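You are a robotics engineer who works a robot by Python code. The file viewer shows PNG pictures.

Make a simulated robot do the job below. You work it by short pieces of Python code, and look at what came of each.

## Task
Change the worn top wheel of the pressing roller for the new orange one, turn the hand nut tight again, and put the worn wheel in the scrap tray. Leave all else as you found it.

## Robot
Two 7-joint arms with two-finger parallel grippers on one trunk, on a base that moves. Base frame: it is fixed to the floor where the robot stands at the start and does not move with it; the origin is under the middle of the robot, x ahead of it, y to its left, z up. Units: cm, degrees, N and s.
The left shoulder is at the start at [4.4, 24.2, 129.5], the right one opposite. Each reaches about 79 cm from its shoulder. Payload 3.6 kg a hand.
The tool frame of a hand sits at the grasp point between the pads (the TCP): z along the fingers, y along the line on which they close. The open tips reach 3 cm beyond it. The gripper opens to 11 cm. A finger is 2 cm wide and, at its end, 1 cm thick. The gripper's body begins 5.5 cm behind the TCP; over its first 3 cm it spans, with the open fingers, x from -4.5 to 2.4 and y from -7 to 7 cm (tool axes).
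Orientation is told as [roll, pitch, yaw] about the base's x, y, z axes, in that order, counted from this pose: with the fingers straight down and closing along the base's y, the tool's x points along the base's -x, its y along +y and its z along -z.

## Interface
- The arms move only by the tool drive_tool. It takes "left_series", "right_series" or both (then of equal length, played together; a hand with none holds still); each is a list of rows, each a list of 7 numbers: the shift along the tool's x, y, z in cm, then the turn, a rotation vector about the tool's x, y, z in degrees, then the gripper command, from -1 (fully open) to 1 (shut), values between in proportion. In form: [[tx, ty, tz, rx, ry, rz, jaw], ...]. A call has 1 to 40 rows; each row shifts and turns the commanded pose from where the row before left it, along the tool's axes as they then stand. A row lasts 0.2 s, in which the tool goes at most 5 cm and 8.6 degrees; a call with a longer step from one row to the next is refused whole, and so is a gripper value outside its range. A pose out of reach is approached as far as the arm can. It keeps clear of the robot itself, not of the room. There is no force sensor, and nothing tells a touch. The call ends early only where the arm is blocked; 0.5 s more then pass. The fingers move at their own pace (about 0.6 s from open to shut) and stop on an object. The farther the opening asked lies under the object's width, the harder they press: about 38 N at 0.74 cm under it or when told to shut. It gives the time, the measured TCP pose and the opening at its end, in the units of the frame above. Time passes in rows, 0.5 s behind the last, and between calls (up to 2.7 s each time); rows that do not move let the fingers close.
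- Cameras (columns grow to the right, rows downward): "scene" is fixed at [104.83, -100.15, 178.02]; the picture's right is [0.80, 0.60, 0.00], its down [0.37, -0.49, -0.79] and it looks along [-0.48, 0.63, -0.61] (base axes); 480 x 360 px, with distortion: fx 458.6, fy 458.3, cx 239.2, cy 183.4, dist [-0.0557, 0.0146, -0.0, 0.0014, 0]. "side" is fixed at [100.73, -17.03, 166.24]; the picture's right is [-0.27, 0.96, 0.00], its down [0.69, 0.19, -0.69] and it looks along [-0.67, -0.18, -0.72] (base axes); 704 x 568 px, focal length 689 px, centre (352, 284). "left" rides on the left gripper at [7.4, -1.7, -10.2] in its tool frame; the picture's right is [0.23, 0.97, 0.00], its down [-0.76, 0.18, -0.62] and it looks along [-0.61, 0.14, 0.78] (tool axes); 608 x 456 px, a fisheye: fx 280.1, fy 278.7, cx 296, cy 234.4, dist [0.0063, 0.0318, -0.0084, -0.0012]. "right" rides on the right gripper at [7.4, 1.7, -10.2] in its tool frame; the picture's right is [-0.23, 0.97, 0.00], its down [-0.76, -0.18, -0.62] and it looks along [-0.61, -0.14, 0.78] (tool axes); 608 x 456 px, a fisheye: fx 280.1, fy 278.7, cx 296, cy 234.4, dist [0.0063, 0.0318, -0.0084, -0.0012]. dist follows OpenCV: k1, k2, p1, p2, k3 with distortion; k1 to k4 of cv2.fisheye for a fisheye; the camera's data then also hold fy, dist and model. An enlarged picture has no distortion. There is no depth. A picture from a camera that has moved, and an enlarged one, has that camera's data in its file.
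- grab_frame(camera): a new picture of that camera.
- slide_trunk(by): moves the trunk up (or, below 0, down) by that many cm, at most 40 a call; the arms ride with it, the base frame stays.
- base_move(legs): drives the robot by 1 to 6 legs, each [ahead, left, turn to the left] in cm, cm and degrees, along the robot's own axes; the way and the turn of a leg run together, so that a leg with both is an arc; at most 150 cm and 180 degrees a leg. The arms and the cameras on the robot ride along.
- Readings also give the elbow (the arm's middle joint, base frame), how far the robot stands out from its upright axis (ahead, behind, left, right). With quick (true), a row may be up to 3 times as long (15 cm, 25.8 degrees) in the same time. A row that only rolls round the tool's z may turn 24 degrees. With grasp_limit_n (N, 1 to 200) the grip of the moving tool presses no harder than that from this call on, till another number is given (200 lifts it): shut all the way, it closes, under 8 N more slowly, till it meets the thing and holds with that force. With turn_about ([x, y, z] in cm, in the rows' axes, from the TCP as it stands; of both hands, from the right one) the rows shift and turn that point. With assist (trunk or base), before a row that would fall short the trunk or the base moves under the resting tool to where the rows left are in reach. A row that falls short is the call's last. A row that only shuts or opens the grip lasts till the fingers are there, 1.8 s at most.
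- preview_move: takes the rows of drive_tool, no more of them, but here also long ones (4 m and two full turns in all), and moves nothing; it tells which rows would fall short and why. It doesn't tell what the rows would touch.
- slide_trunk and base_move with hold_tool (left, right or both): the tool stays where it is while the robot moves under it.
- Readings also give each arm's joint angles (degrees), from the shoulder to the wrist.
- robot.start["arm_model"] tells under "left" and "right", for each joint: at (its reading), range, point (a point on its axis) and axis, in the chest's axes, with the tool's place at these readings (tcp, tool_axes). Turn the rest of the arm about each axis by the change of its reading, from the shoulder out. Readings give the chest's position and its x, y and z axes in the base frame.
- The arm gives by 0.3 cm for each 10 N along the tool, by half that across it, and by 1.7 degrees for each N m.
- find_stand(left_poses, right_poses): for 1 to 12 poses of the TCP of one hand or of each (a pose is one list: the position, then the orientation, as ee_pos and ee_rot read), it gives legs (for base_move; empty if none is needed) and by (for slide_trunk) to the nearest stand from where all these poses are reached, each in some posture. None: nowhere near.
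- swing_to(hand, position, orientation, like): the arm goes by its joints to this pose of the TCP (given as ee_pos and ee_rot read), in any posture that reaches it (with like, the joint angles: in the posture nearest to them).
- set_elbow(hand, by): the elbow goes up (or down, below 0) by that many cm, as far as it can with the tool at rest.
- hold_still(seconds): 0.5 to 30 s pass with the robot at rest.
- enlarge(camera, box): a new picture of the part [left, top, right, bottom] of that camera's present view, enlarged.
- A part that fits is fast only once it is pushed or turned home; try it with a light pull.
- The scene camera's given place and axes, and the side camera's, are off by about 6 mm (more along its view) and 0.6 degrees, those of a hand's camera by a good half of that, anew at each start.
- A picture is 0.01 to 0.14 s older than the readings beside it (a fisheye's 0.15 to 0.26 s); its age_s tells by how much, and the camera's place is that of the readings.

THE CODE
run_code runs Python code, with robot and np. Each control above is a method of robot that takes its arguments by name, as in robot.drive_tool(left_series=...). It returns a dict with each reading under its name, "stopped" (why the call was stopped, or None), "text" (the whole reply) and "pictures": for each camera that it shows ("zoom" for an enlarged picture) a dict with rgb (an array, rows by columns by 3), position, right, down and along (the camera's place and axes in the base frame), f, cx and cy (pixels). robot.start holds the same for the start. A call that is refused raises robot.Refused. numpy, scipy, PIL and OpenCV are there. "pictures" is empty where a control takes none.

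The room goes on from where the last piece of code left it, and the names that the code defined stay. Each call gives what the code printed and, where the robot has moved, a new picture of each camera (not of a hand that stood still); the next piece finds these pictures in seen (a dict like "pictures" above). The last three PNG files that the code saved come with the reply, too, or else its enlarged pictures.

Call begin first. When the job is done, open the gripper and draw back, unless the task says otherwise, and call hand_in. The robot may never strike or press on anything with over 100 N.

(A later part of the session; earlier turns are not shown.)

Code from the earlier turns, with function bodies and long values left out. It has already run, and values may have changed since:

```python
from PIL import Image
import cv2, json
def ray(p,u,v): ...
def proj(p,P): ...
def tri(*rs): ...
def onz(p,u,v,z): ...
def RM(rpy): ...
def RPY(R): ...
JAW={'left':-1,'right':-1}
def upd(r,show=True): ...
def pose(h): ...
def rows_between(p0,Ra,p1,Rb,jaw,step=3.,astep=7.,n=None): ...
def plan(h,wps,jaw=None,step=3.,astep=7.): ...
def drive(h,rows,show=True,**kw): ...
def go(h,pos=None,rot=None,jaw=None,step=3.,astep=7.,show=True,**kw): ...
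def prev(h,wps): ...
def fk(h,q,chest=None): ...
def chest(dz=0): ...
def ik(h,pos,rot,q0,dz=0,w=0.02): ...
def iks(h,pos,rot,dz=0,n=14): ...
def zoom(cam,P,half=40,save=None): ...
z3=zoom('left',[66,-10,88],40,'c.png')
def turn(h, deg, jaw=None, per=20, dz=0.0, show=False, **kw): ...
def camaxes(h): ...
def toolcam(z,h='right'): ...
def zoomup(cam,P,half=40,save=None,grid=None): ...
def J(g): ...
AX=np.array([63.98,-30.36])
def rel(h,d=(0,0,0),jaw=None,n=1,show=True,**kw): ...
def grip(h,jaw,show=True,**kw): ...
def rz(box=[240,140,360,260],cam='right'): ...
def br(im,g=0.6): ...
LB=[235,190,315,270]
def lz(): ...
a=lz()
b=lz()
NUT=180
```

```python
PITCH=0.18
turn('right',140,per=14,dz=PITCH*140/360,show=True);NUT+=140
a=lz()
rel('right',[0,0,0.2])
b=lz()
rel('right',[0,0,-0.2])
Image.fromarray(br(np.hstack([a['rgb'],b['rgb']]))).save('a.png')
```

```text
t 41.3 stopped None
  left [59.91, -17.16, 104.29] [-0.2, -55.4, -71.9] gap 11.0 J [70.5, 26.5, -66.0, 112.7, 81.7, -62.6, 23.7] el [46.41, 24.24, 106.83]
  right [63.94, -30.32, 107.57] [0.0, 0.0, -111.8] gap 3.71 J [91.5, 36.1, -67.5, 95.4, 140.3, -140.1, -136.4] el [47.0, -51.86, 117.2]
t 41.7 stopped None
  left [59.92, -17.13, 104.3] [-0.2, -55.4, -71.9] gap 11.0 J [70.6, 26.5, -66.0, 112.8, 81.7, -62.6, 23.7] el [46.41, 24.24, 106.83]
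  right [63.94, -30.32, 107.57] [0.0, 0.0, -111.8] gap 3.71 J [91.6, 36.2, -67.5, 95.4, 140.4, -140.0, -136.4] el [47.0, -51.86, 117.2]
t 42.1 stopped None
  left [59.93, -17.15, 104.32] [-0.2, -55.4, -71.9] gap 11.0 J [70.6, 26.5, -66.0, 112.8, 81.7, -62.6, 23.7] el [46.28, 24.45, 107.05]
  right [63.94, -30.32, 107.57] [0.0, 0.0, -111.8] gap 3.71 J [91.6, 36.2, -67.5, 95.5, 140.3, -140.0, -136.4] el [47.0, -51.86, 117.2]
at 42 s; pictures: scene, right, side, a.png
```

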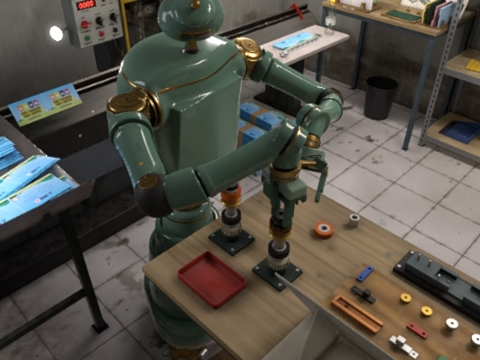

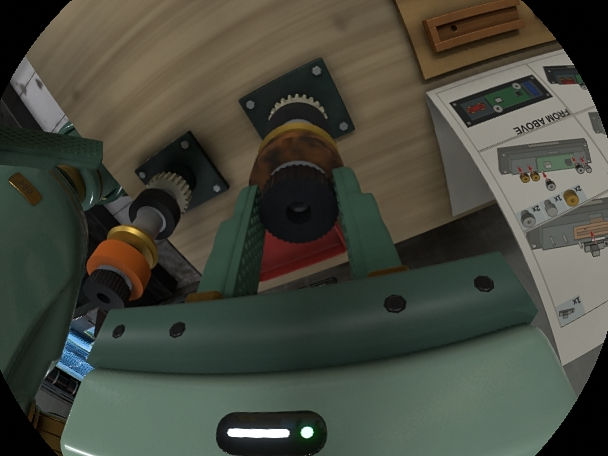

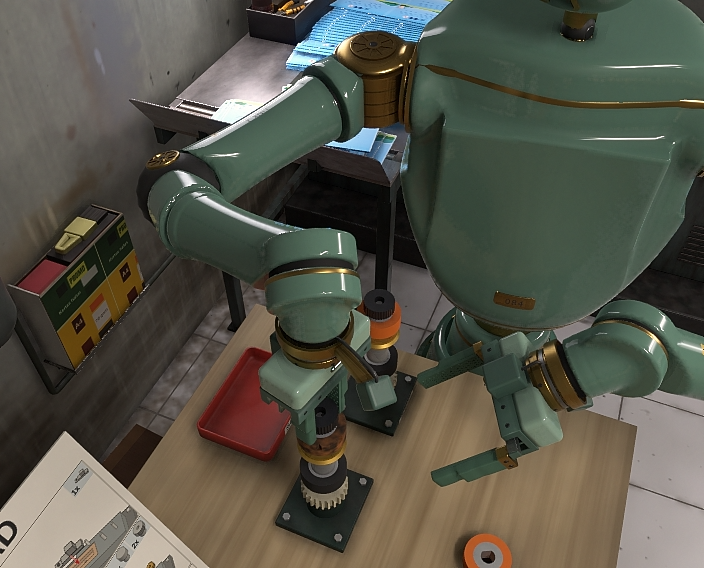

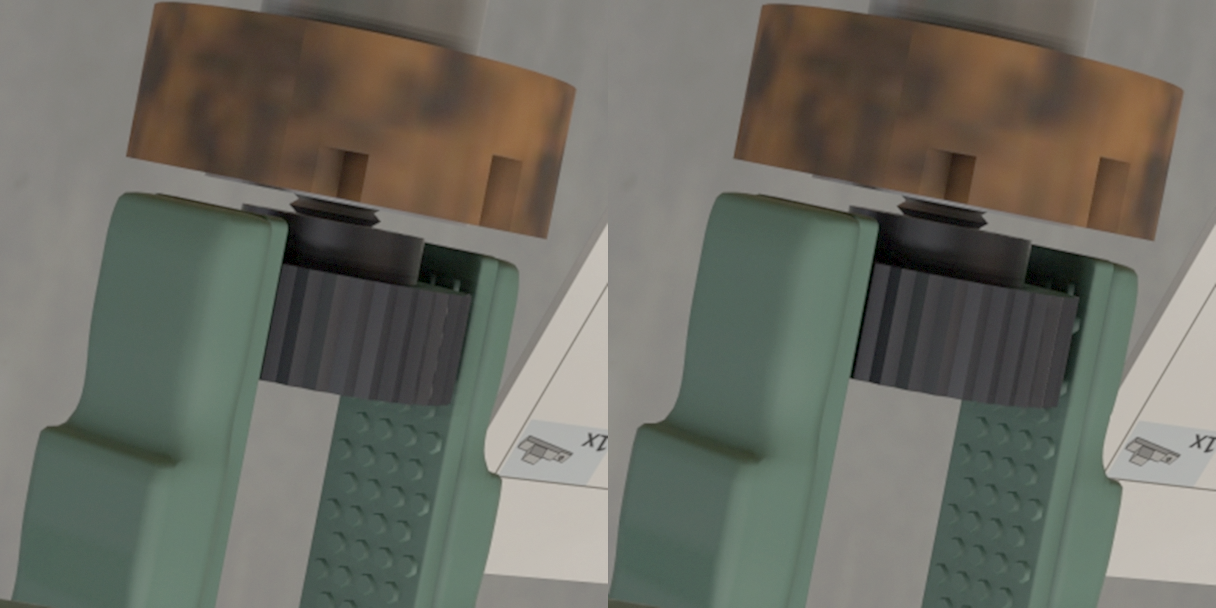

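```python
PITCH=0.2
def unscrew(deg=320):
    global NUT
    grip('right',J(5.4),show=False)
    turn('right',-deg,per=20,show=False)
    r=drive('right',[[0,0,0,0,0,0,JAW['right']]],show=False);print('open',r['right_ee_pos'],r['right_ee_rot'],r['right_joint angles'])
    r=grip('right',1,show=False);print('grip',r['right_ee_pos'],r['right_finger_gap'])
    r=turn('right',deg,per=14,dz=PITCH*deg/360);NUT+=deg
    z0=r['right_ee_pos'][2];print('end',r['right_ee_pos'],r['right_ee_rot'],r['stopped'])
    a=lz()
    r=rel('right',[0,0,0.25],n=2,show=False);z1=r['right_ee_pos'][2]
    b=lz()
    print('NUT',NUT,'pull rise',z1-z0)
    free=z1-z0>0.14
    if not free: rel('right',[0,0,-0.25],show=False)
    Image.fromarray(br(np.hstack([a['rgb'],b['rgb']]))).save('a.png')
    return free
free=unscrew()
```

```text
open [64.04, -30.42, 107.56] [0.2, 0.2, -71.8] [131.8, 32.6, -124.9, 95.5, 143.2, -87.8, 148.0]
grip [64.05, -30.52, 107.49] 3.7
end [63.95, -30.24, 107.67] [0.0, -0.1, -111.8] None
NUT 640 pull rise 0.0
at 55 s; pictures: scene, side, a.png
```

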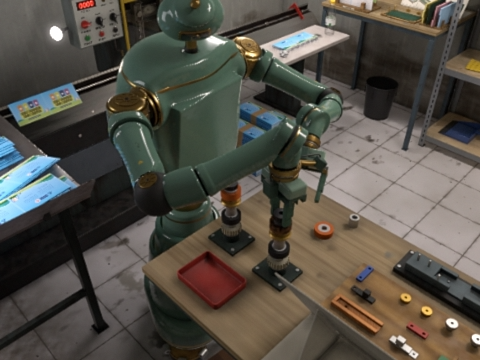

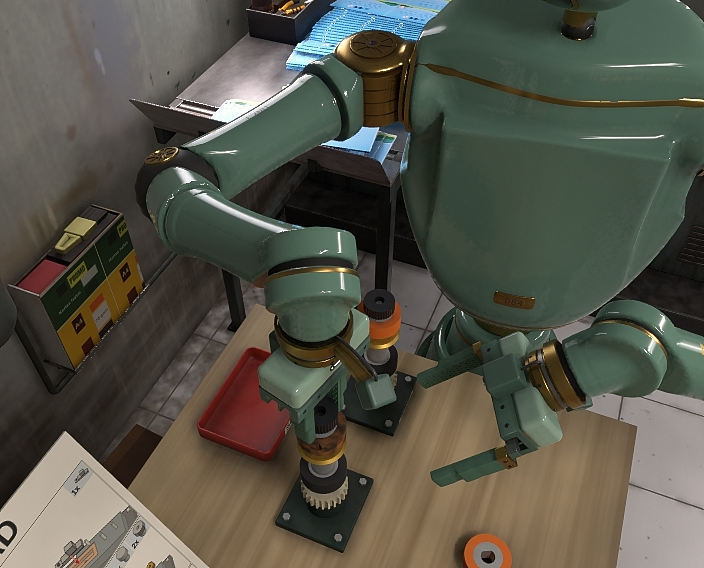

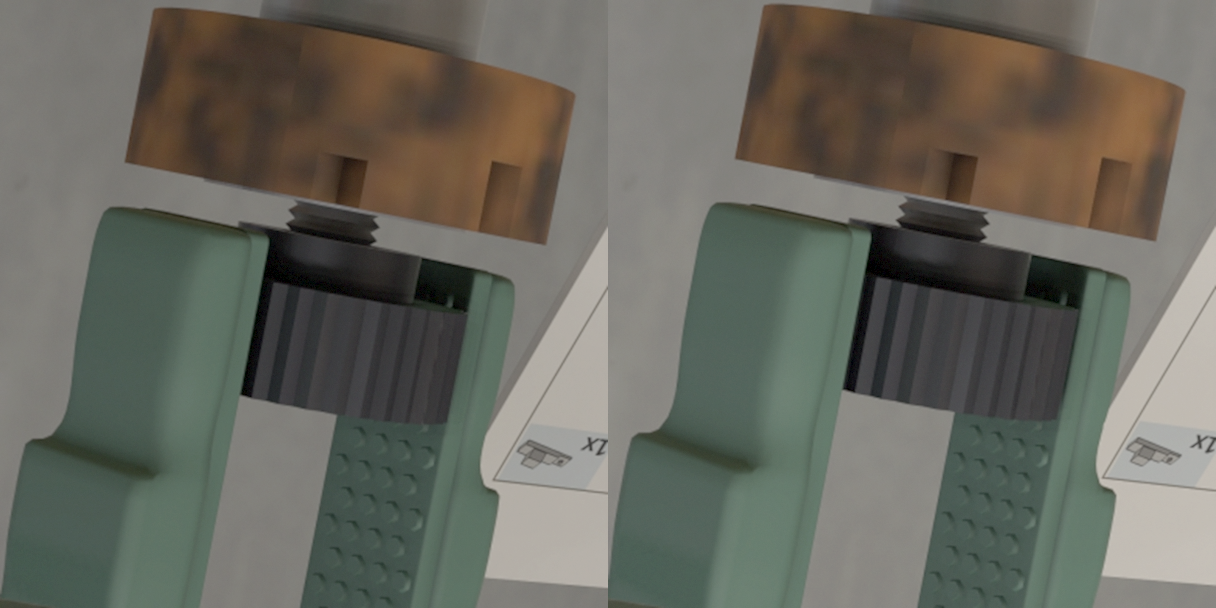

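```python
free=unscrew()
```

```text
open [63.89, -30.44, 107.75] [-0.1, -0.2, -71.8] [133.4, 31.4, -127.1, 95.3, 144.5, -86.8, 146.9]
grip [64.06, -30.59, 107.87] 3.62
end [64.02, -30.4, 108.04] [0.2, -0.2, -111.8] None
NUT 960 pull rise 0.0
at 67 s; pictures: scene, right, side, a.png
```

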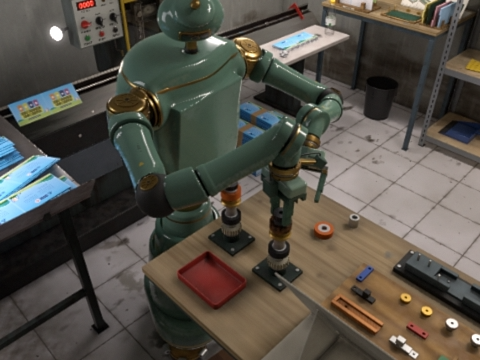

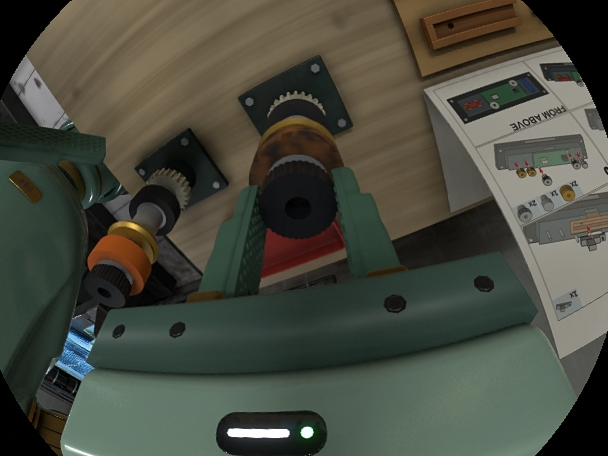

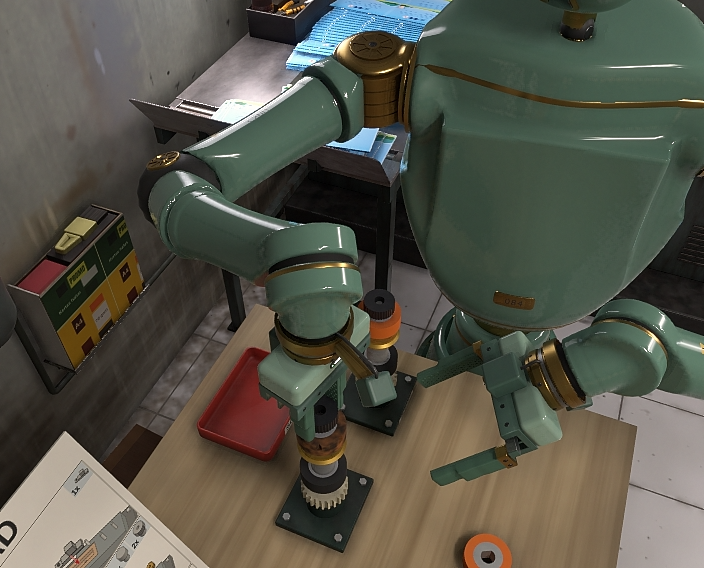

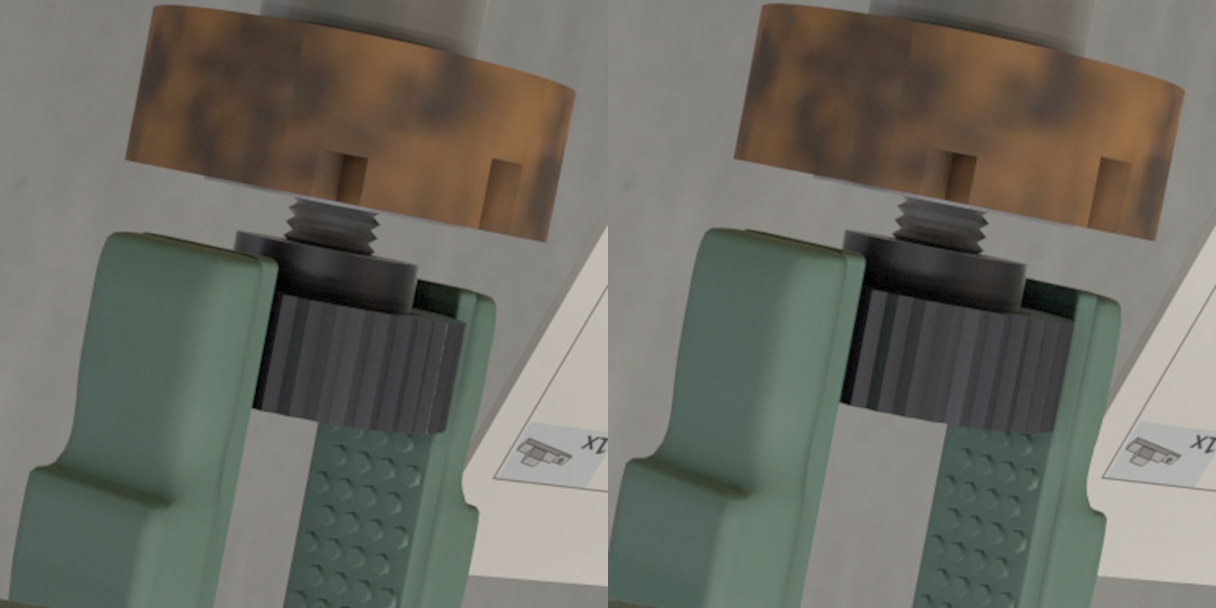

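```python
def unscrew(deg=320,adj=(0,0,0)):
    global NUT
    grip('right',J(5.4),show=False)
    turn('right',-deg,per=20,show=False)
    r=rel('right',adj,n=2,show=False);print('open',r['right_ee_pos'],r['right_ee_rot'],r['right_joint angles'])
    o=lz()
    r=grip('right',1,show=False);print('grip',r['right_ee_pos'],r['right_finger_gap'])
    Image.fromarray(br(np.hstack([o['rgb'],rz()['rgb']]))).save('b.png')
    r=turn('right',deg,per=14,dz=PITCH*deg/360);NUT+=deg
    z0=r['right_ee_pos'][2];print('end',r['right_ee_pos'],r['right_ee_rot'],r['stopped'])
    a=lz()
    r=rel('right',[0,0,0.35],n=2,show=False);r=rel('right',n=2,show=False);z1=r['right_ee_pos'][2]
    b=lz()
    print('NUT',NUT,'pull rise',z1-z0)
    free=z1-z0>0.2
    if not free: rel('right',[0,0,-0.35],show=False)
    Image.fromarray(br(np.hstack([a['rgb'],b['rgb']]))).save('a.png')
    return free
PITCH=0.18
free=unscrew(adj=(0,0.04,-0.2))
```

```text
open [64.06, -30.22, 107.8] [0.1, 0.3, -71.7] [132.1, 31.8, -125.8, 95.1, 143.8, -87.2, 147.4]
grip [63.89, -30.3, 107.75] 3.71
end [64.02, -30.43, 107.96] [-0.1, -0.1, -111.7] None
NUT 1280 pull rise 0.0
at 80 s; pictures: scene, side, b.png, a.png
```

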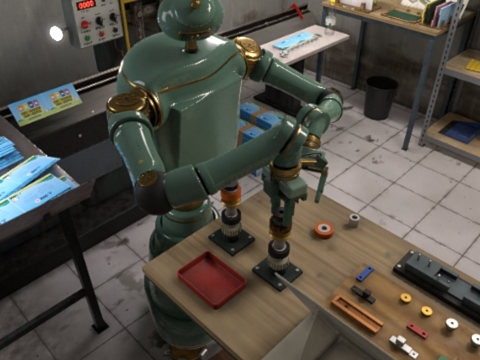

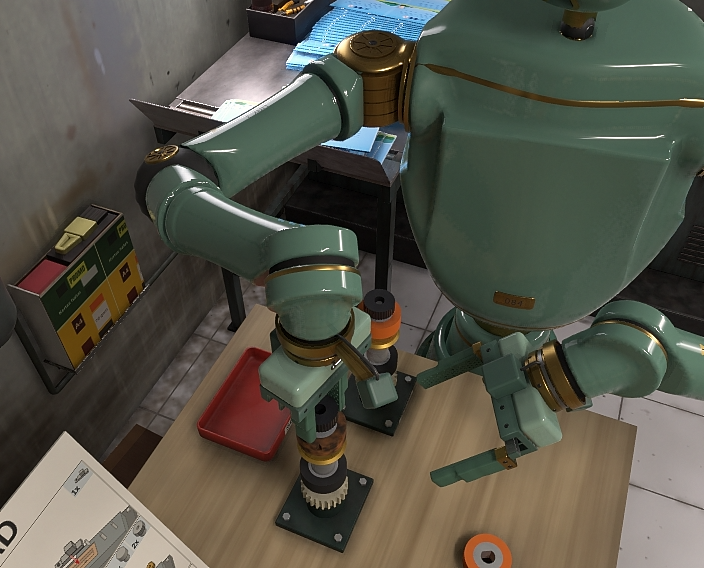

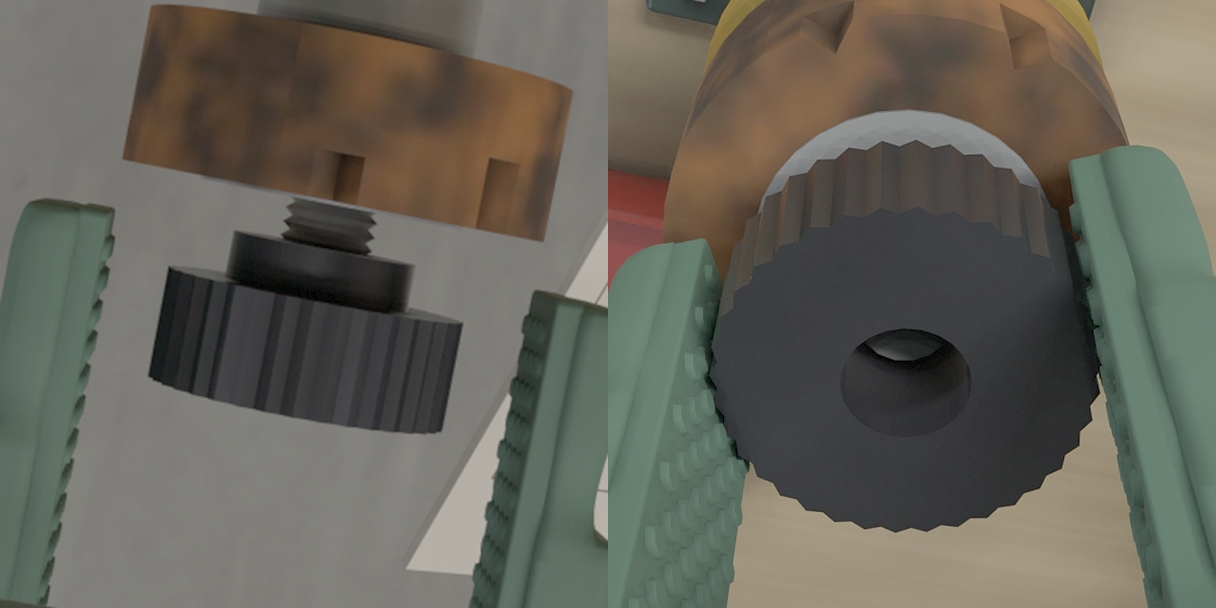

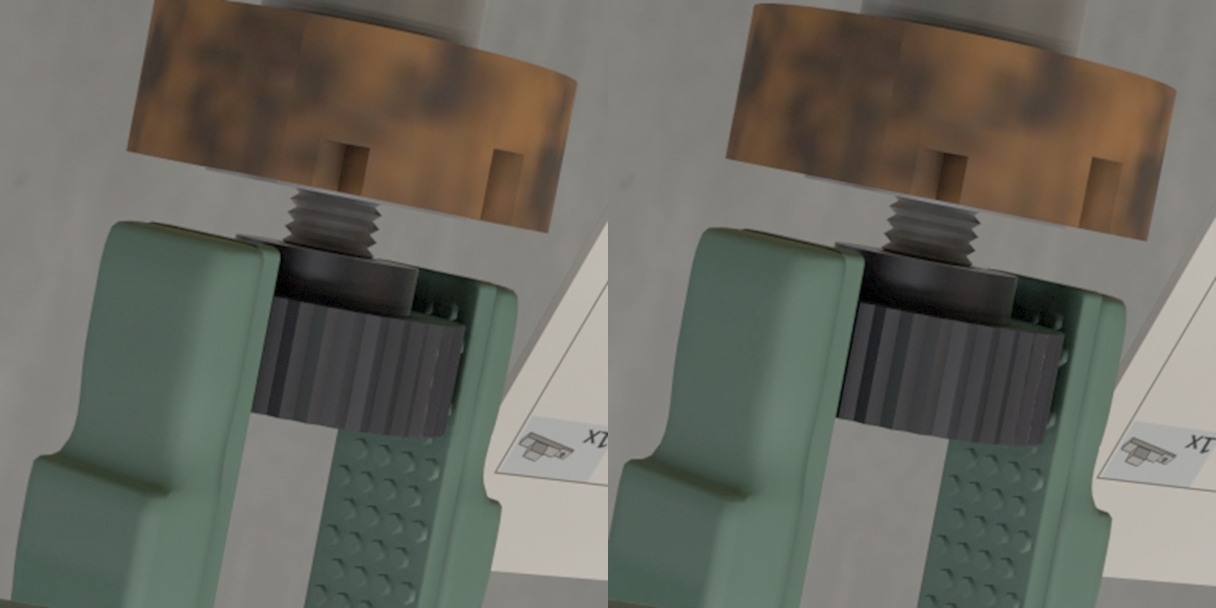

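```python
free=unscrew()
```

```text
open [63.99, -30.13, 108.03] [0.0, -0.1, -72.3] [131.9, 32.0, -124.9, 95.1, 143.8, -88.4, 148.7]
grip [63.95, -30.15, 107.98] 3.69
end [64.1, -30.36, 108.17] [0.0, 0.3, -111.9] None
NUT 1600 pull rise 0.28999999999999204
at 92 s; pictures: scene, right, side, b.png, a.png
```

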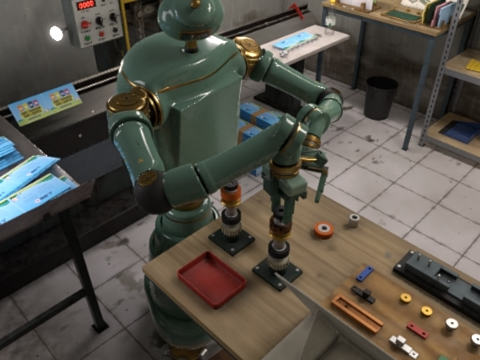

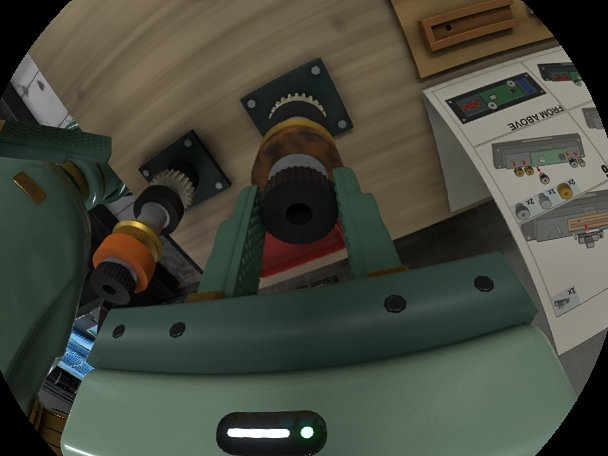

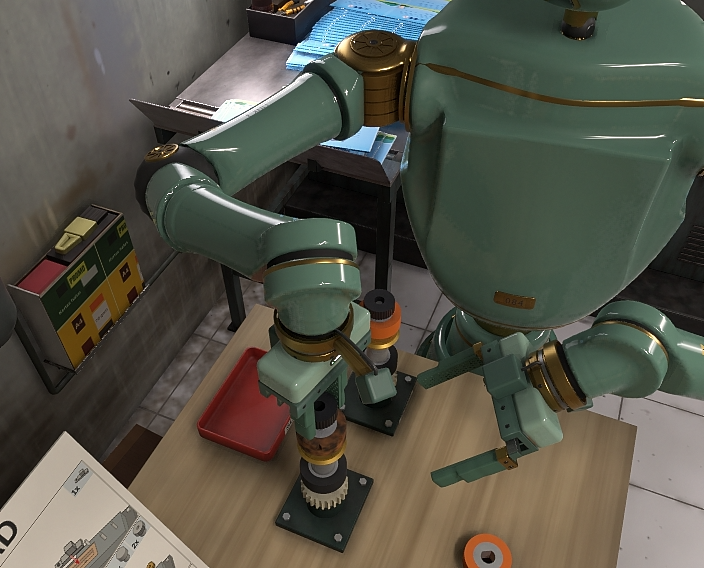

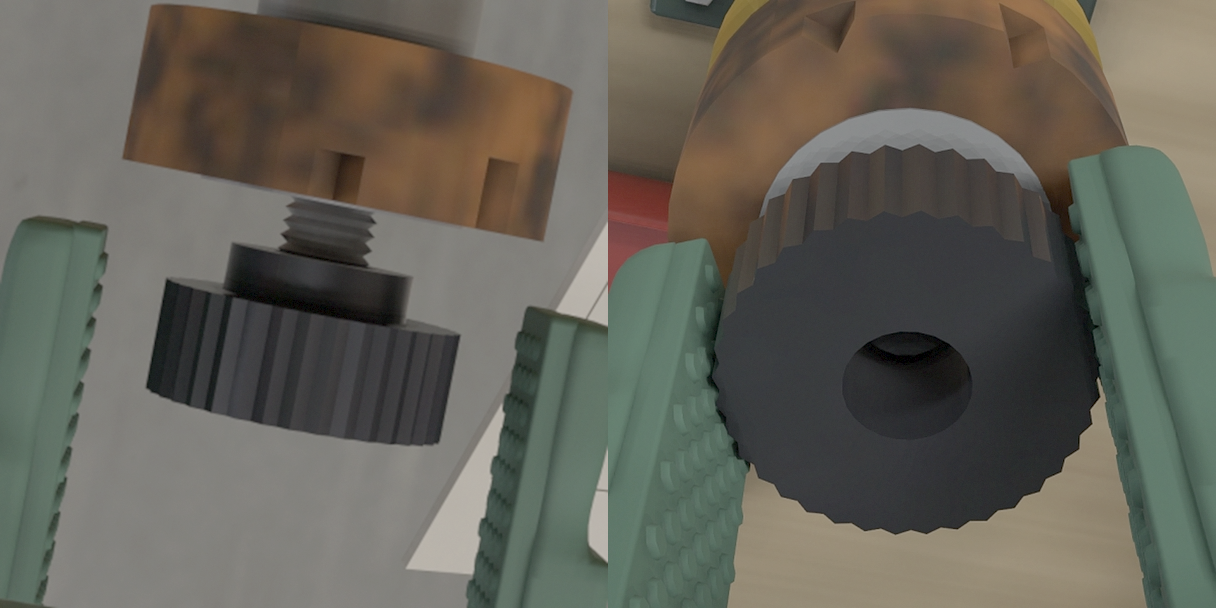

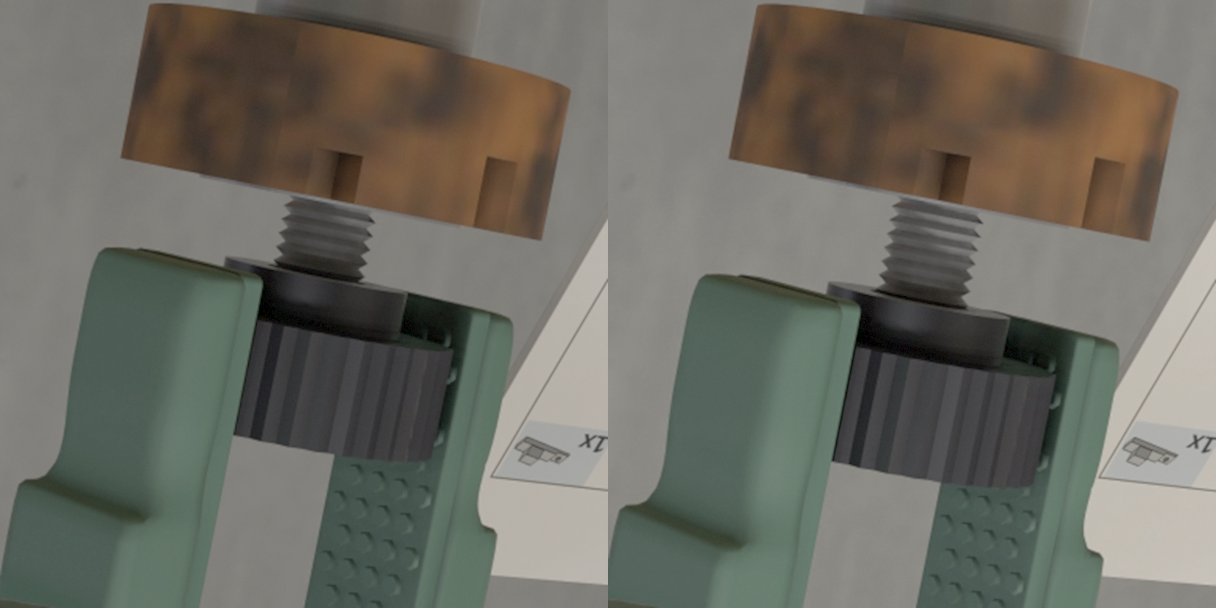

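```python
NUTFREE=pose('right')
rel('right',[0,0,2.5],n=5)
a=lz()
rel('right',[0,0,3],n=2)
turn('right',-248,per=16,show=True)
b=rz([220,110,380,270])
Image.fromarray(br(np.hstack([a['rgb'],b['rgb']]))).save('a.png')
zstud=zoomup('left',[*AX,105],45,'b.png',range(102,109))
```

```text
t 93.2 stopped None
  left [59.82, -17.02, 104.35] [-0.1, -55.4, -71.9] gap 11.0 J [70.3, 26.5, -66.1, 112.6, 81.5, -62.4, 23.4] el [46.22, 24.24, 106.88]
  right [64.06, -30.38, 111.07] [0.1, 0.2, -112.2] gap 3.69 J [97.7, 36.0, -70.1, 93.6, 145.9, -141.2, -135.0] el [47.15, -51.58, 120.51]
t 94.0 stopped None
  left [59.8, -17.03, 104.35] [-0.1, -55.4, -71.9] gap 11.0 J [70.2, 26.5, -66.1, 112.6, 81.5, -62.3, 23.4] el [46.22, 24.24, 106.88]
  right [64.17, -30.09, 114.0] [0.1, 0.2, -112.0] gap 3.69 J [105.4, 35.7, -75.7, 90.9, 149.5, -138.6, -137.7] el [46.83, -51.73, 123.65]
t 97.6 stopped None
  left [59.79, -17.0, 104.38] [-0.1, -55.4, -71.9] gap 11.0 J [70.1, 26.5, -66.1, 112.5, 81.5, -62.3, 23.2] el [46.15, 24.01, 106.78]
  right [64.14, -30.5, 114.23] [0.2, -0.3, 0.1] gap 3.69 J [135.2, 32.5, -119.7, 90.9, 151.4, -99.7, 79.2] el [43.06, -50.3, 135.14]
at 98 s; pictures: scene, right, side, a.png, b.png
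```

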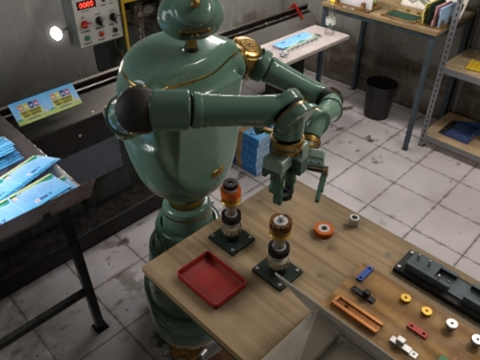

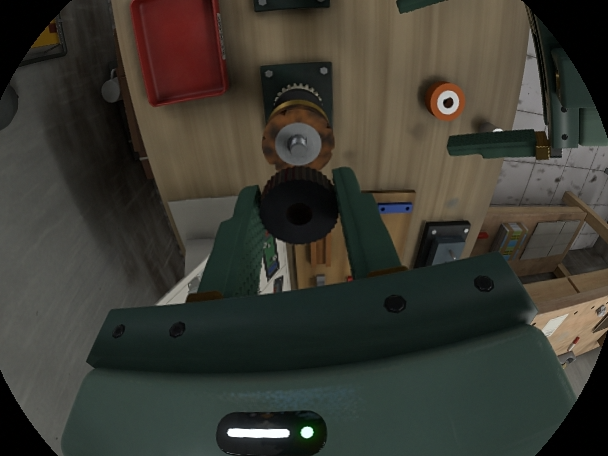

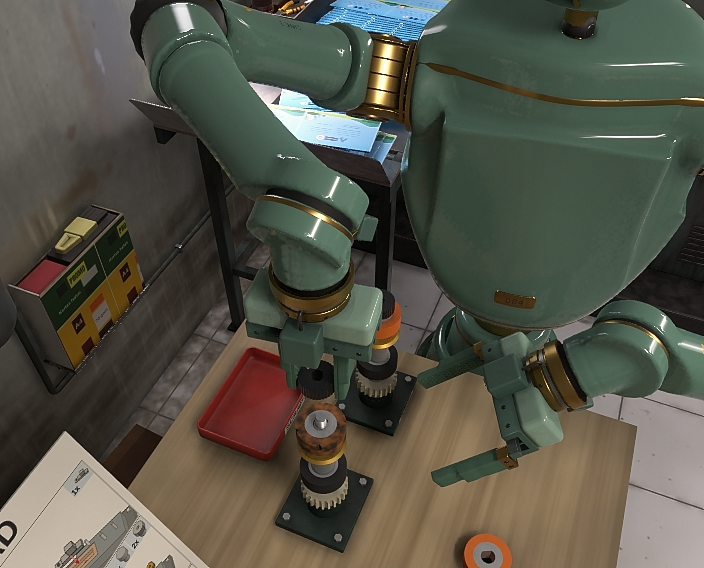

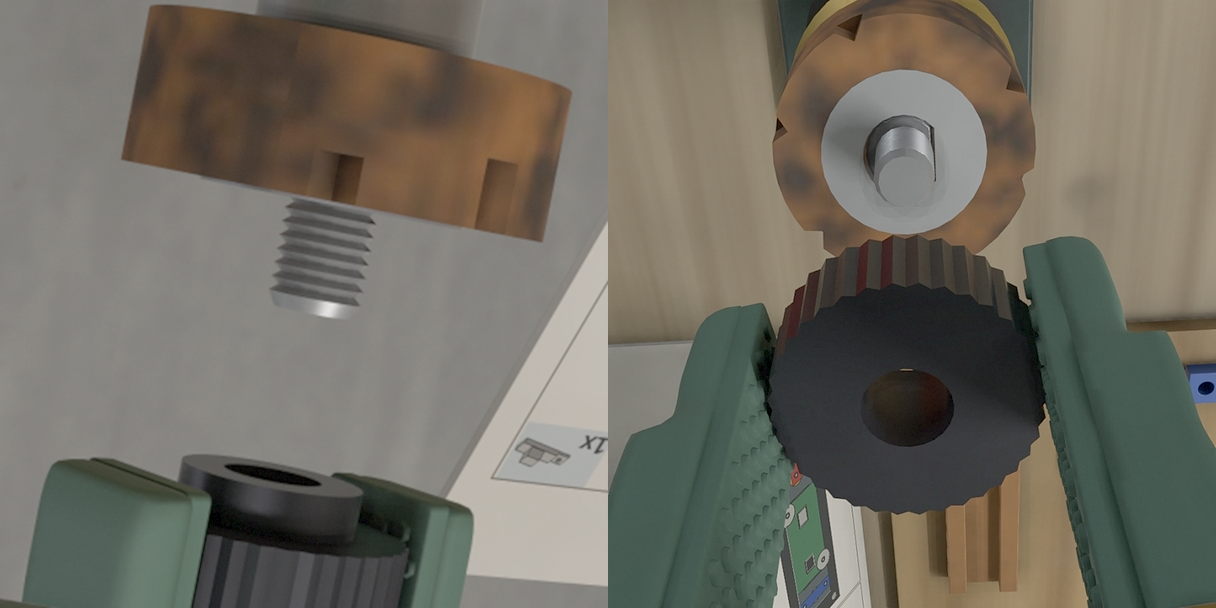

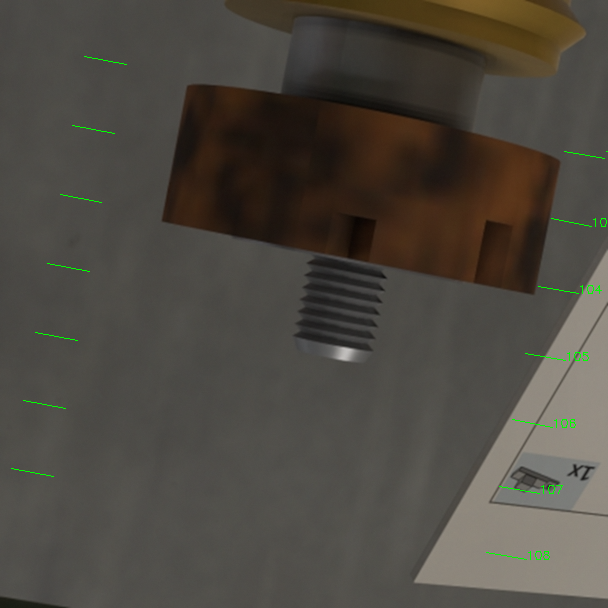

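```python
LVIEW=pose('left')
r=go('left',[58,12,110],[0,-40,-72])
NS=np.array([55.,-13.])
r=drive('right',plan('right',[([60,-16,114],[0,0,0]),([*NS,104],None),([*NS,92],None)],step=2.5))
a=zoom('left',[*NS,88],40,'a.png')
```

```text
t 100.2 stopped None
  left [57.91, 11.82, 109.82] [0.5, -40.0, -72.3] gap 11.0 J [77.1, 70.2, -55.8, 118.0, 131.8, -82.8, -3.4] el [32.82, 40.98, 116.37]
  right [64.1, -30.34, 114.07] [0.2, -0.2, 0.1] gap 3.69 J [135.3, 32.4, -119.8, 90.8, 151.6, -99.8, 79.1] el [43.22, -50.24, 135.16]
t 103.8 stopped None
  left [57.93, 11.84, 109.8] [0.5, -40.0, -72.3] gap 11.0 J [77.8, 70.2, -55.7, 118.0, 132.3, -83.4, -2.9] el [32.58, 41.48, 116.28]
  right [55.09, -12.94, 91.99] [-0.3, 0.0, 0.0] gap 3.69 J [114.3, 7.1, -123.2, 101.7, 120.0, -67.2, 105.0] el [50.85, -37.13, 126.44]
at 104 s; pictures: scene, right, left, side, a.png
```

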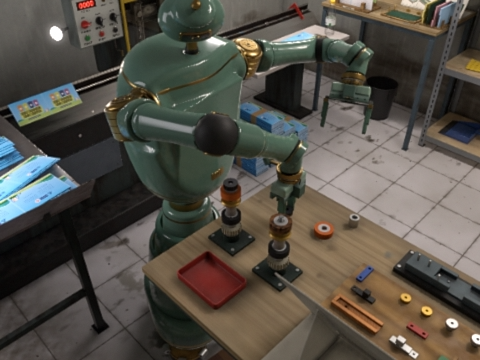

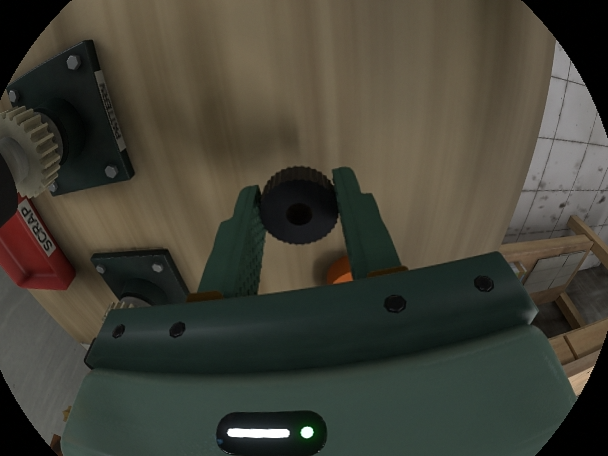

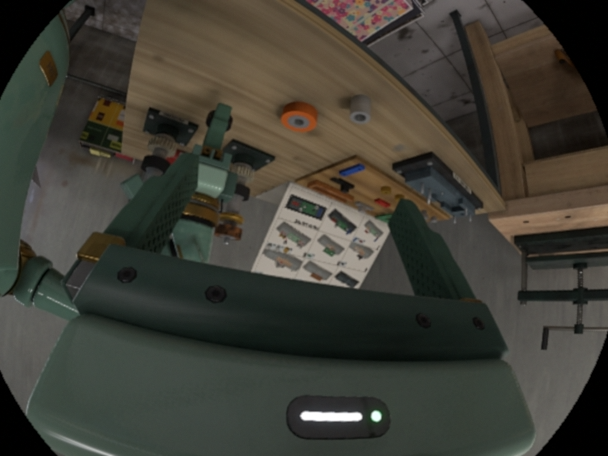

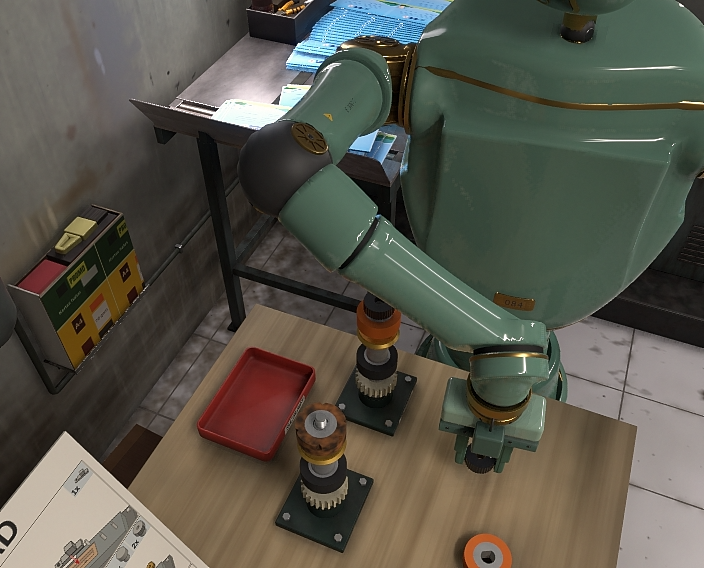

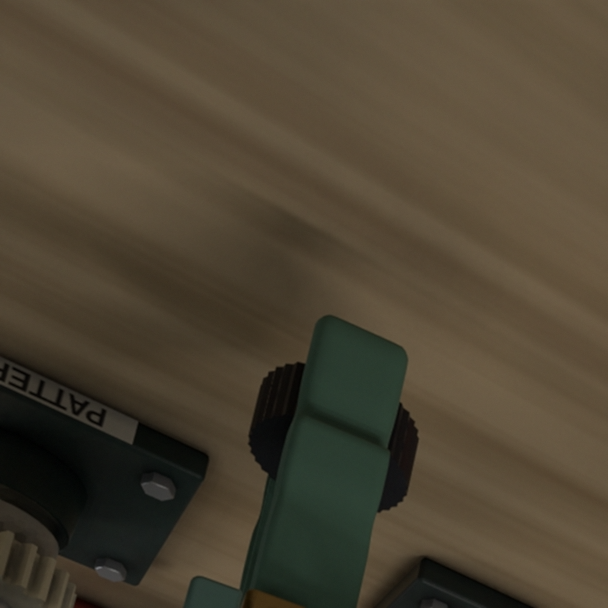

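```python
def probe(h,zstop,step=0.3,lag=0.22):
    z=pose(h)[0][2];zc=z
    while zc-step>=zstop-1e-6:
        rel(h,[0,0,-step],show=False);zc-=step
        r=rel(h,n=2,show=False);zm=r[h+'_ee_pos'][2]
        print(round(zc,2),r[h+'_ee_pos'],r[h+'_ee_rot'],r['stopped'])
        if zm-zc>lag: return zc,zm
    return zc,None
go('right',[*NS,90.3],None,step=1)
print(probe('right',88.5,lag=0.25))
```

```text
t 104.6 stopped None
  left [57.92, 11.86, 109.8] [0.4, -40.0, -72.3] gap 11.0 J [77.8, 70.2, -55.7, 118.0, 132.3, -83.3, -2.9] el [32.58, 41.48, 116.28]
  right [54.88, -13.1, 90.18] [-0.3, 0.0, 0.0] gap 3.69 J [112.3, 6.9, -124.4, 101.7, 117.0, -65.6, 105.7] el [50.87, -36.93, 125.21]
89.88 [54.89, -13.08, 89.99] [-0.3, 0.0, 0.0] None
89.58 [54.86, -12.93, 89.72] [-0.3, 0.0, 0.0] None
89.28 [54.89, -13.05, 89.31] [-0.3, 0.0, 0.0] None
88.98 [54.87, -13.13, 89.02] [-0.3, 0.0, 0.0] None
88.68 [54.88, -13.12, 89.01] [-0.1, -0.2, 0.0] None
(np.float64(88.68000000000002), 89.01)
at 110 s; pictures: scene, right, side
```

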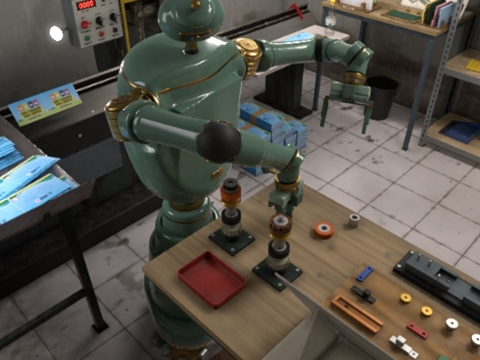

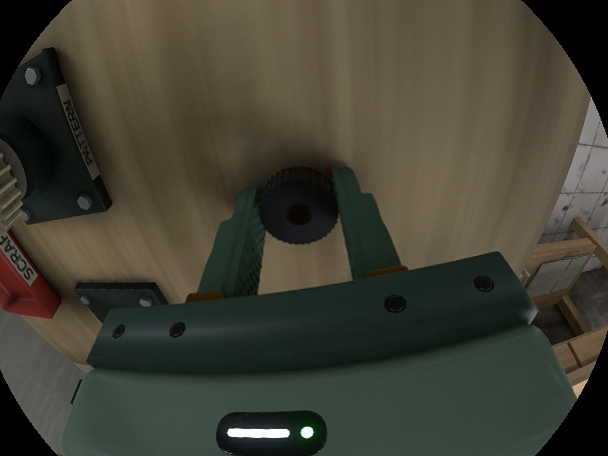

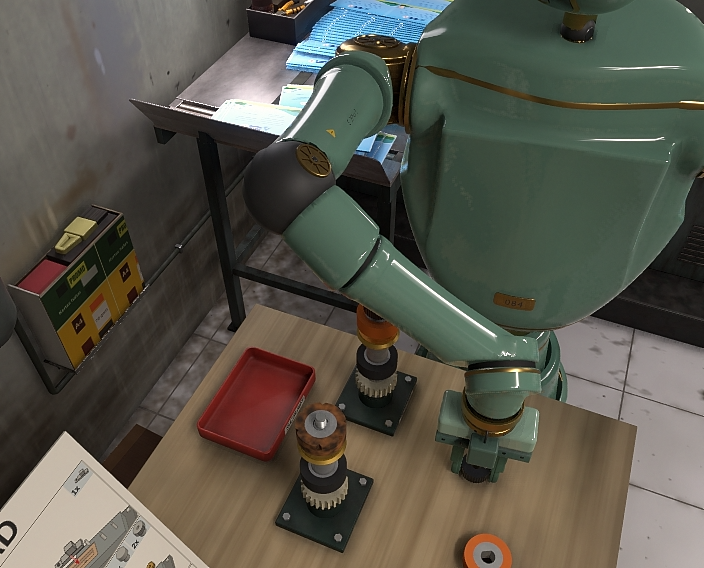

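```python
rel('right',[0,0,0.28],n=2,show=False)
NUTREF=rz();NUTPOSE=pose('right')
grip('right',J(4.6),show=False);grip('right',J(6.5),show=False)
a=rz()
r=drive('right',plan('right',[([54.9,-13.1,96],None),([66,-10,98],[0,0,0])],step=2),)
w1=zoom('right',[66,-10,88],50)
Image.fromarray(br(np.hstack([a['rgb'],w1['rgb']]))).save('a.png')
```

```text
t 113.9 stopped None
  left [57.91, 11.86, 109.81] [0.5, -40.0, -72.3] gap 11.0 J [77.8, 70.2, -55.7, 118.0, 132.3, -83.4, -2.9] el [32.58, 41.48, 116.28]
  right [65.85, -9.94, 97.81] [-0.2, 0.2, 0.0] gap 6.49 J [111.5, 0.5, -116.3, 70.0, 137.2, -84.7, 87.2] el [50.92, -33.42, 125.23]
at 114 s; pictures: scene, right, side, a.png
```

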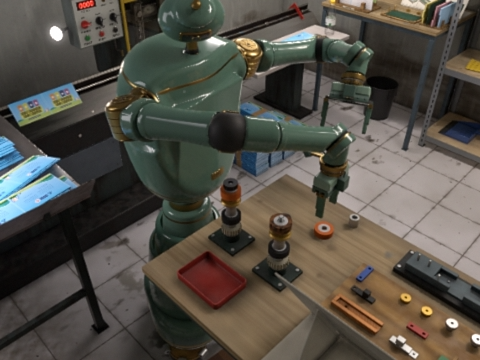

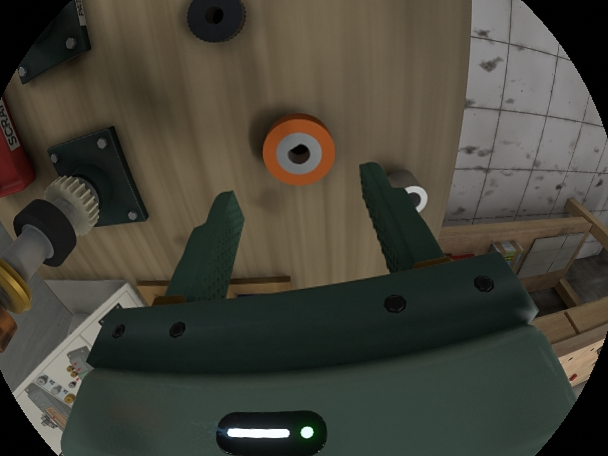

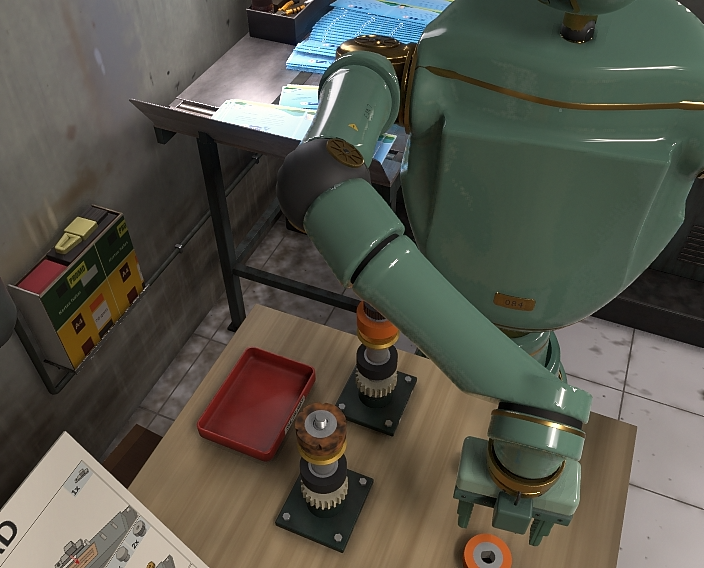

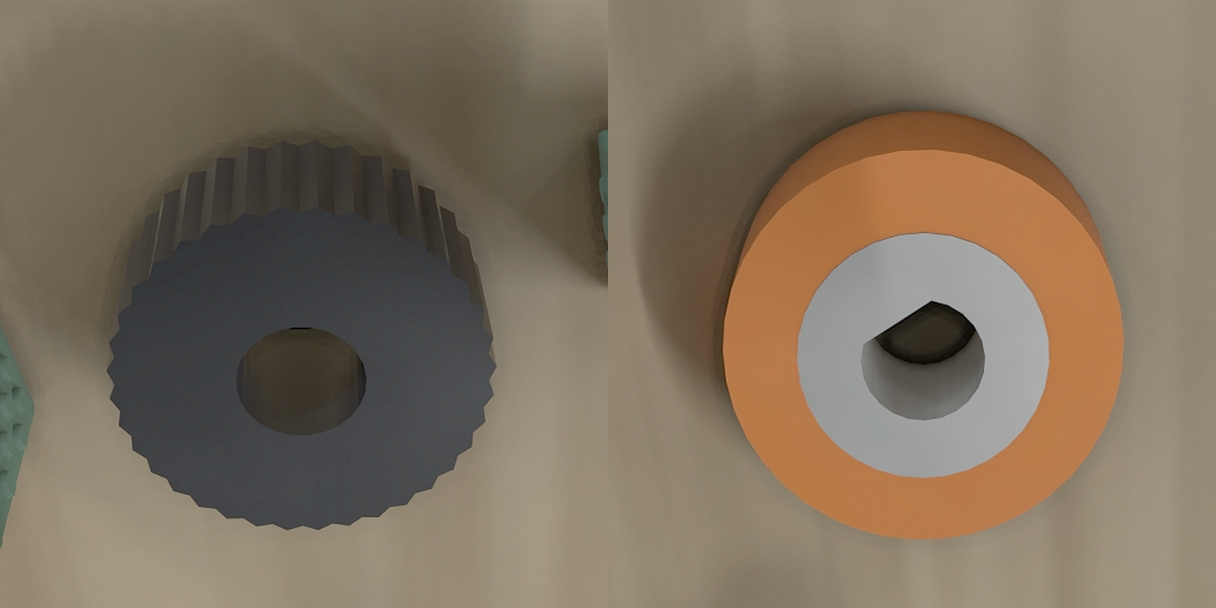

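```python
def rect(z,C,half=3.,n=600):
    # top view: image up=+x, image left=+y
    g=(np.arange(n)-(n-1)/2)*2*half/n
    X=C[0]-g[:,None]+0*g[None,:];Y=C[1]-g[None,:]+0*g[:,None]
    uv=proj(z,np.c_[X.ravel(),Y.ravel(),np.full(n*n,C[2])]).astype(np.float32)
    return cv2.remap(z['rgb'],uv[:,0].reshape(n,n),uv[:,1].reshape(n,n),cv2.INTER_CUBIC)
def flat(z,a,b,c,zz):
    A,B,C=onz(z,*a,zz),onz(z,*b,zz),onz(z,*c,zz)
    d=B-A;nrm=np.array([d[1],-d[0],0]);nrm/=np.linalg.norm(nrm)
    if nrm@(A-C)<0:nrm=-nrm
    print('centre',C,'flat dir',np.degrees(np.arctan2(nrm[1],nrm[0])).round(1),'dist',(nrm@(A-C)).round(2),'len',np.linalg.norm(d).round(2),'r',np.linalg.norm(A-C).round(2),np.linalg.norm(B-C).round(2))
flat(w1,(863-608,345),(931-608,301),(923.5-608,359.5),87.85)
print(np.linalg.norm(onz(w1,724-608,345,87.85)-onz(w1,1123-608,345,87.85)))
flat(z3,(292,312),(347,306),(327,343),87.85)
r=drive('right',plan('right',[([66,-10,113],None),([*AX,113],[0,0,0])],step=3,jaw=J(8)))
o1=zoom('right',[*AX,104.1],45,'a.png')
```

```text
centre [66.49 -9.95 87.85] flat dir -159.9 dist 0.63 len 1.11 r 0.86 0.82
5.4994479430224965
centre [66.17 -9.95 87.85] flat dir -160.7 dist 0.64 len 1.06 r 0.84 0.81
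t 116.9 stopped None
  left [57.91, 11.86, 109.79] [0.4, -40.0, -72.3] gap 11.0 J [76.8, 70.1, -56.0, 117.8, 131.5, -82.5, -3.7] el [32.22, 41.23, 116.55]
  right [63.87, -30.52, 112.8] [0.5, 0.1, 0.0] gap 7.99 J [125.0, 36.5, -106.8, 92.4, 146.4, -108.0, 87.3] el [44.38, -52.23, 131.09]
at 117 s; pictures: scene, right, side, a.png
```

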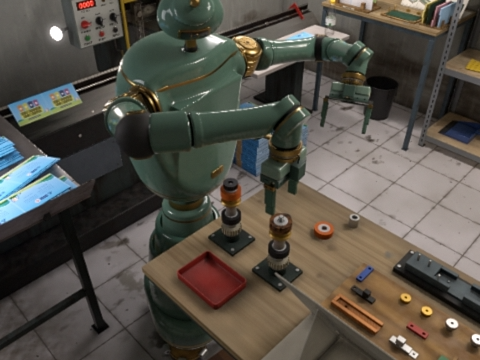

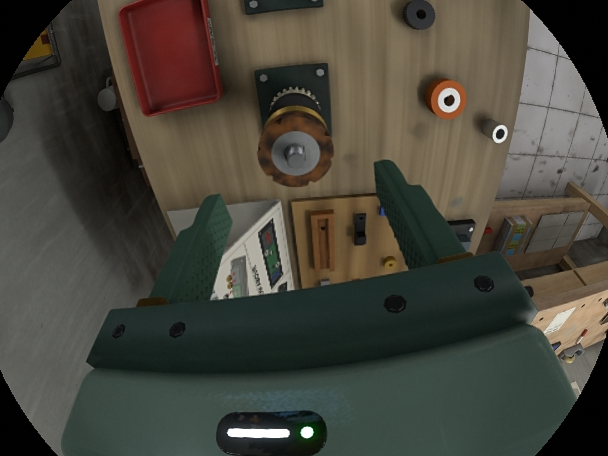

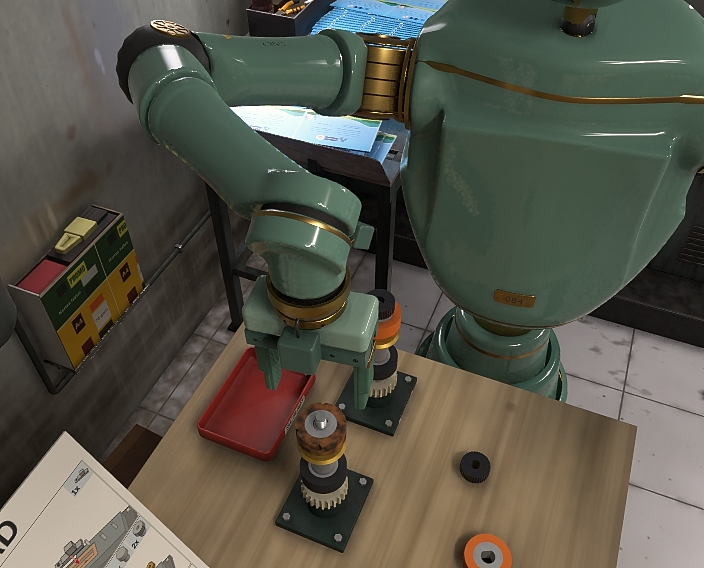

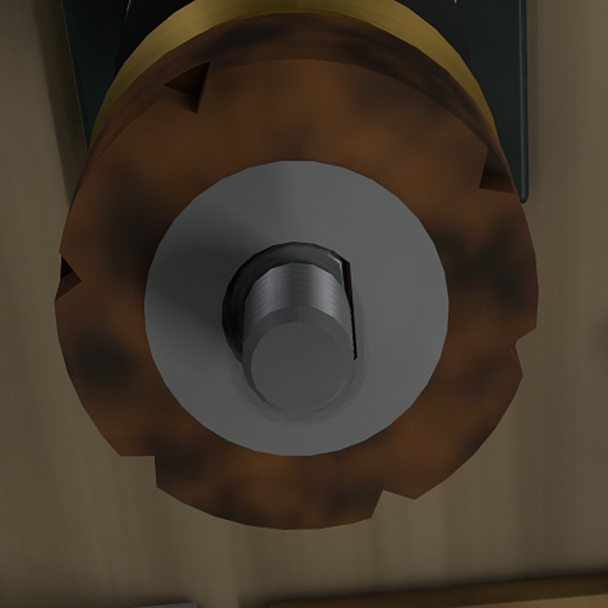

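```python
flat(o1,(350,262),(357,357),(296.5,311),104.2)
r=go('left',[59.8,-17,104.3],[0,-55,-72],show=False)
turn('right',108,show=False)
r=go('right',[*AX,108],[0,0,108],step=2,show=False)
r=go('right',[*AX,105.1],[0,0,108],step=1)
zl=zoomup('left',[*AX,104],60,'a.png',range(100,109))
```

```text
centre [ 63.74 -30.46 104.2 ] flat dir 82.1 dist 0.65 len 1.13 r 0.83 0.9
t 122.8 stopped None
  left [59.97, -17.18, 104.28] [-0.7, -54.7, -71.2] gap 11.0 J [71.6, 26.1, -66.2, 112.6, 82.5, -63.5, 24.7] el [46.77, 24.05, 106.97]
  right [64.02, -30.42, 105.49] [-0.2, 0.2, 108.1] gap 7.99 J [97.6, 38.7, -79.2, 96.9, 134.3, -125.0, -6.0] el [46.63, -52.98, 119.08]
at 123 s; pictures: scene, right, left, side, a.png
```

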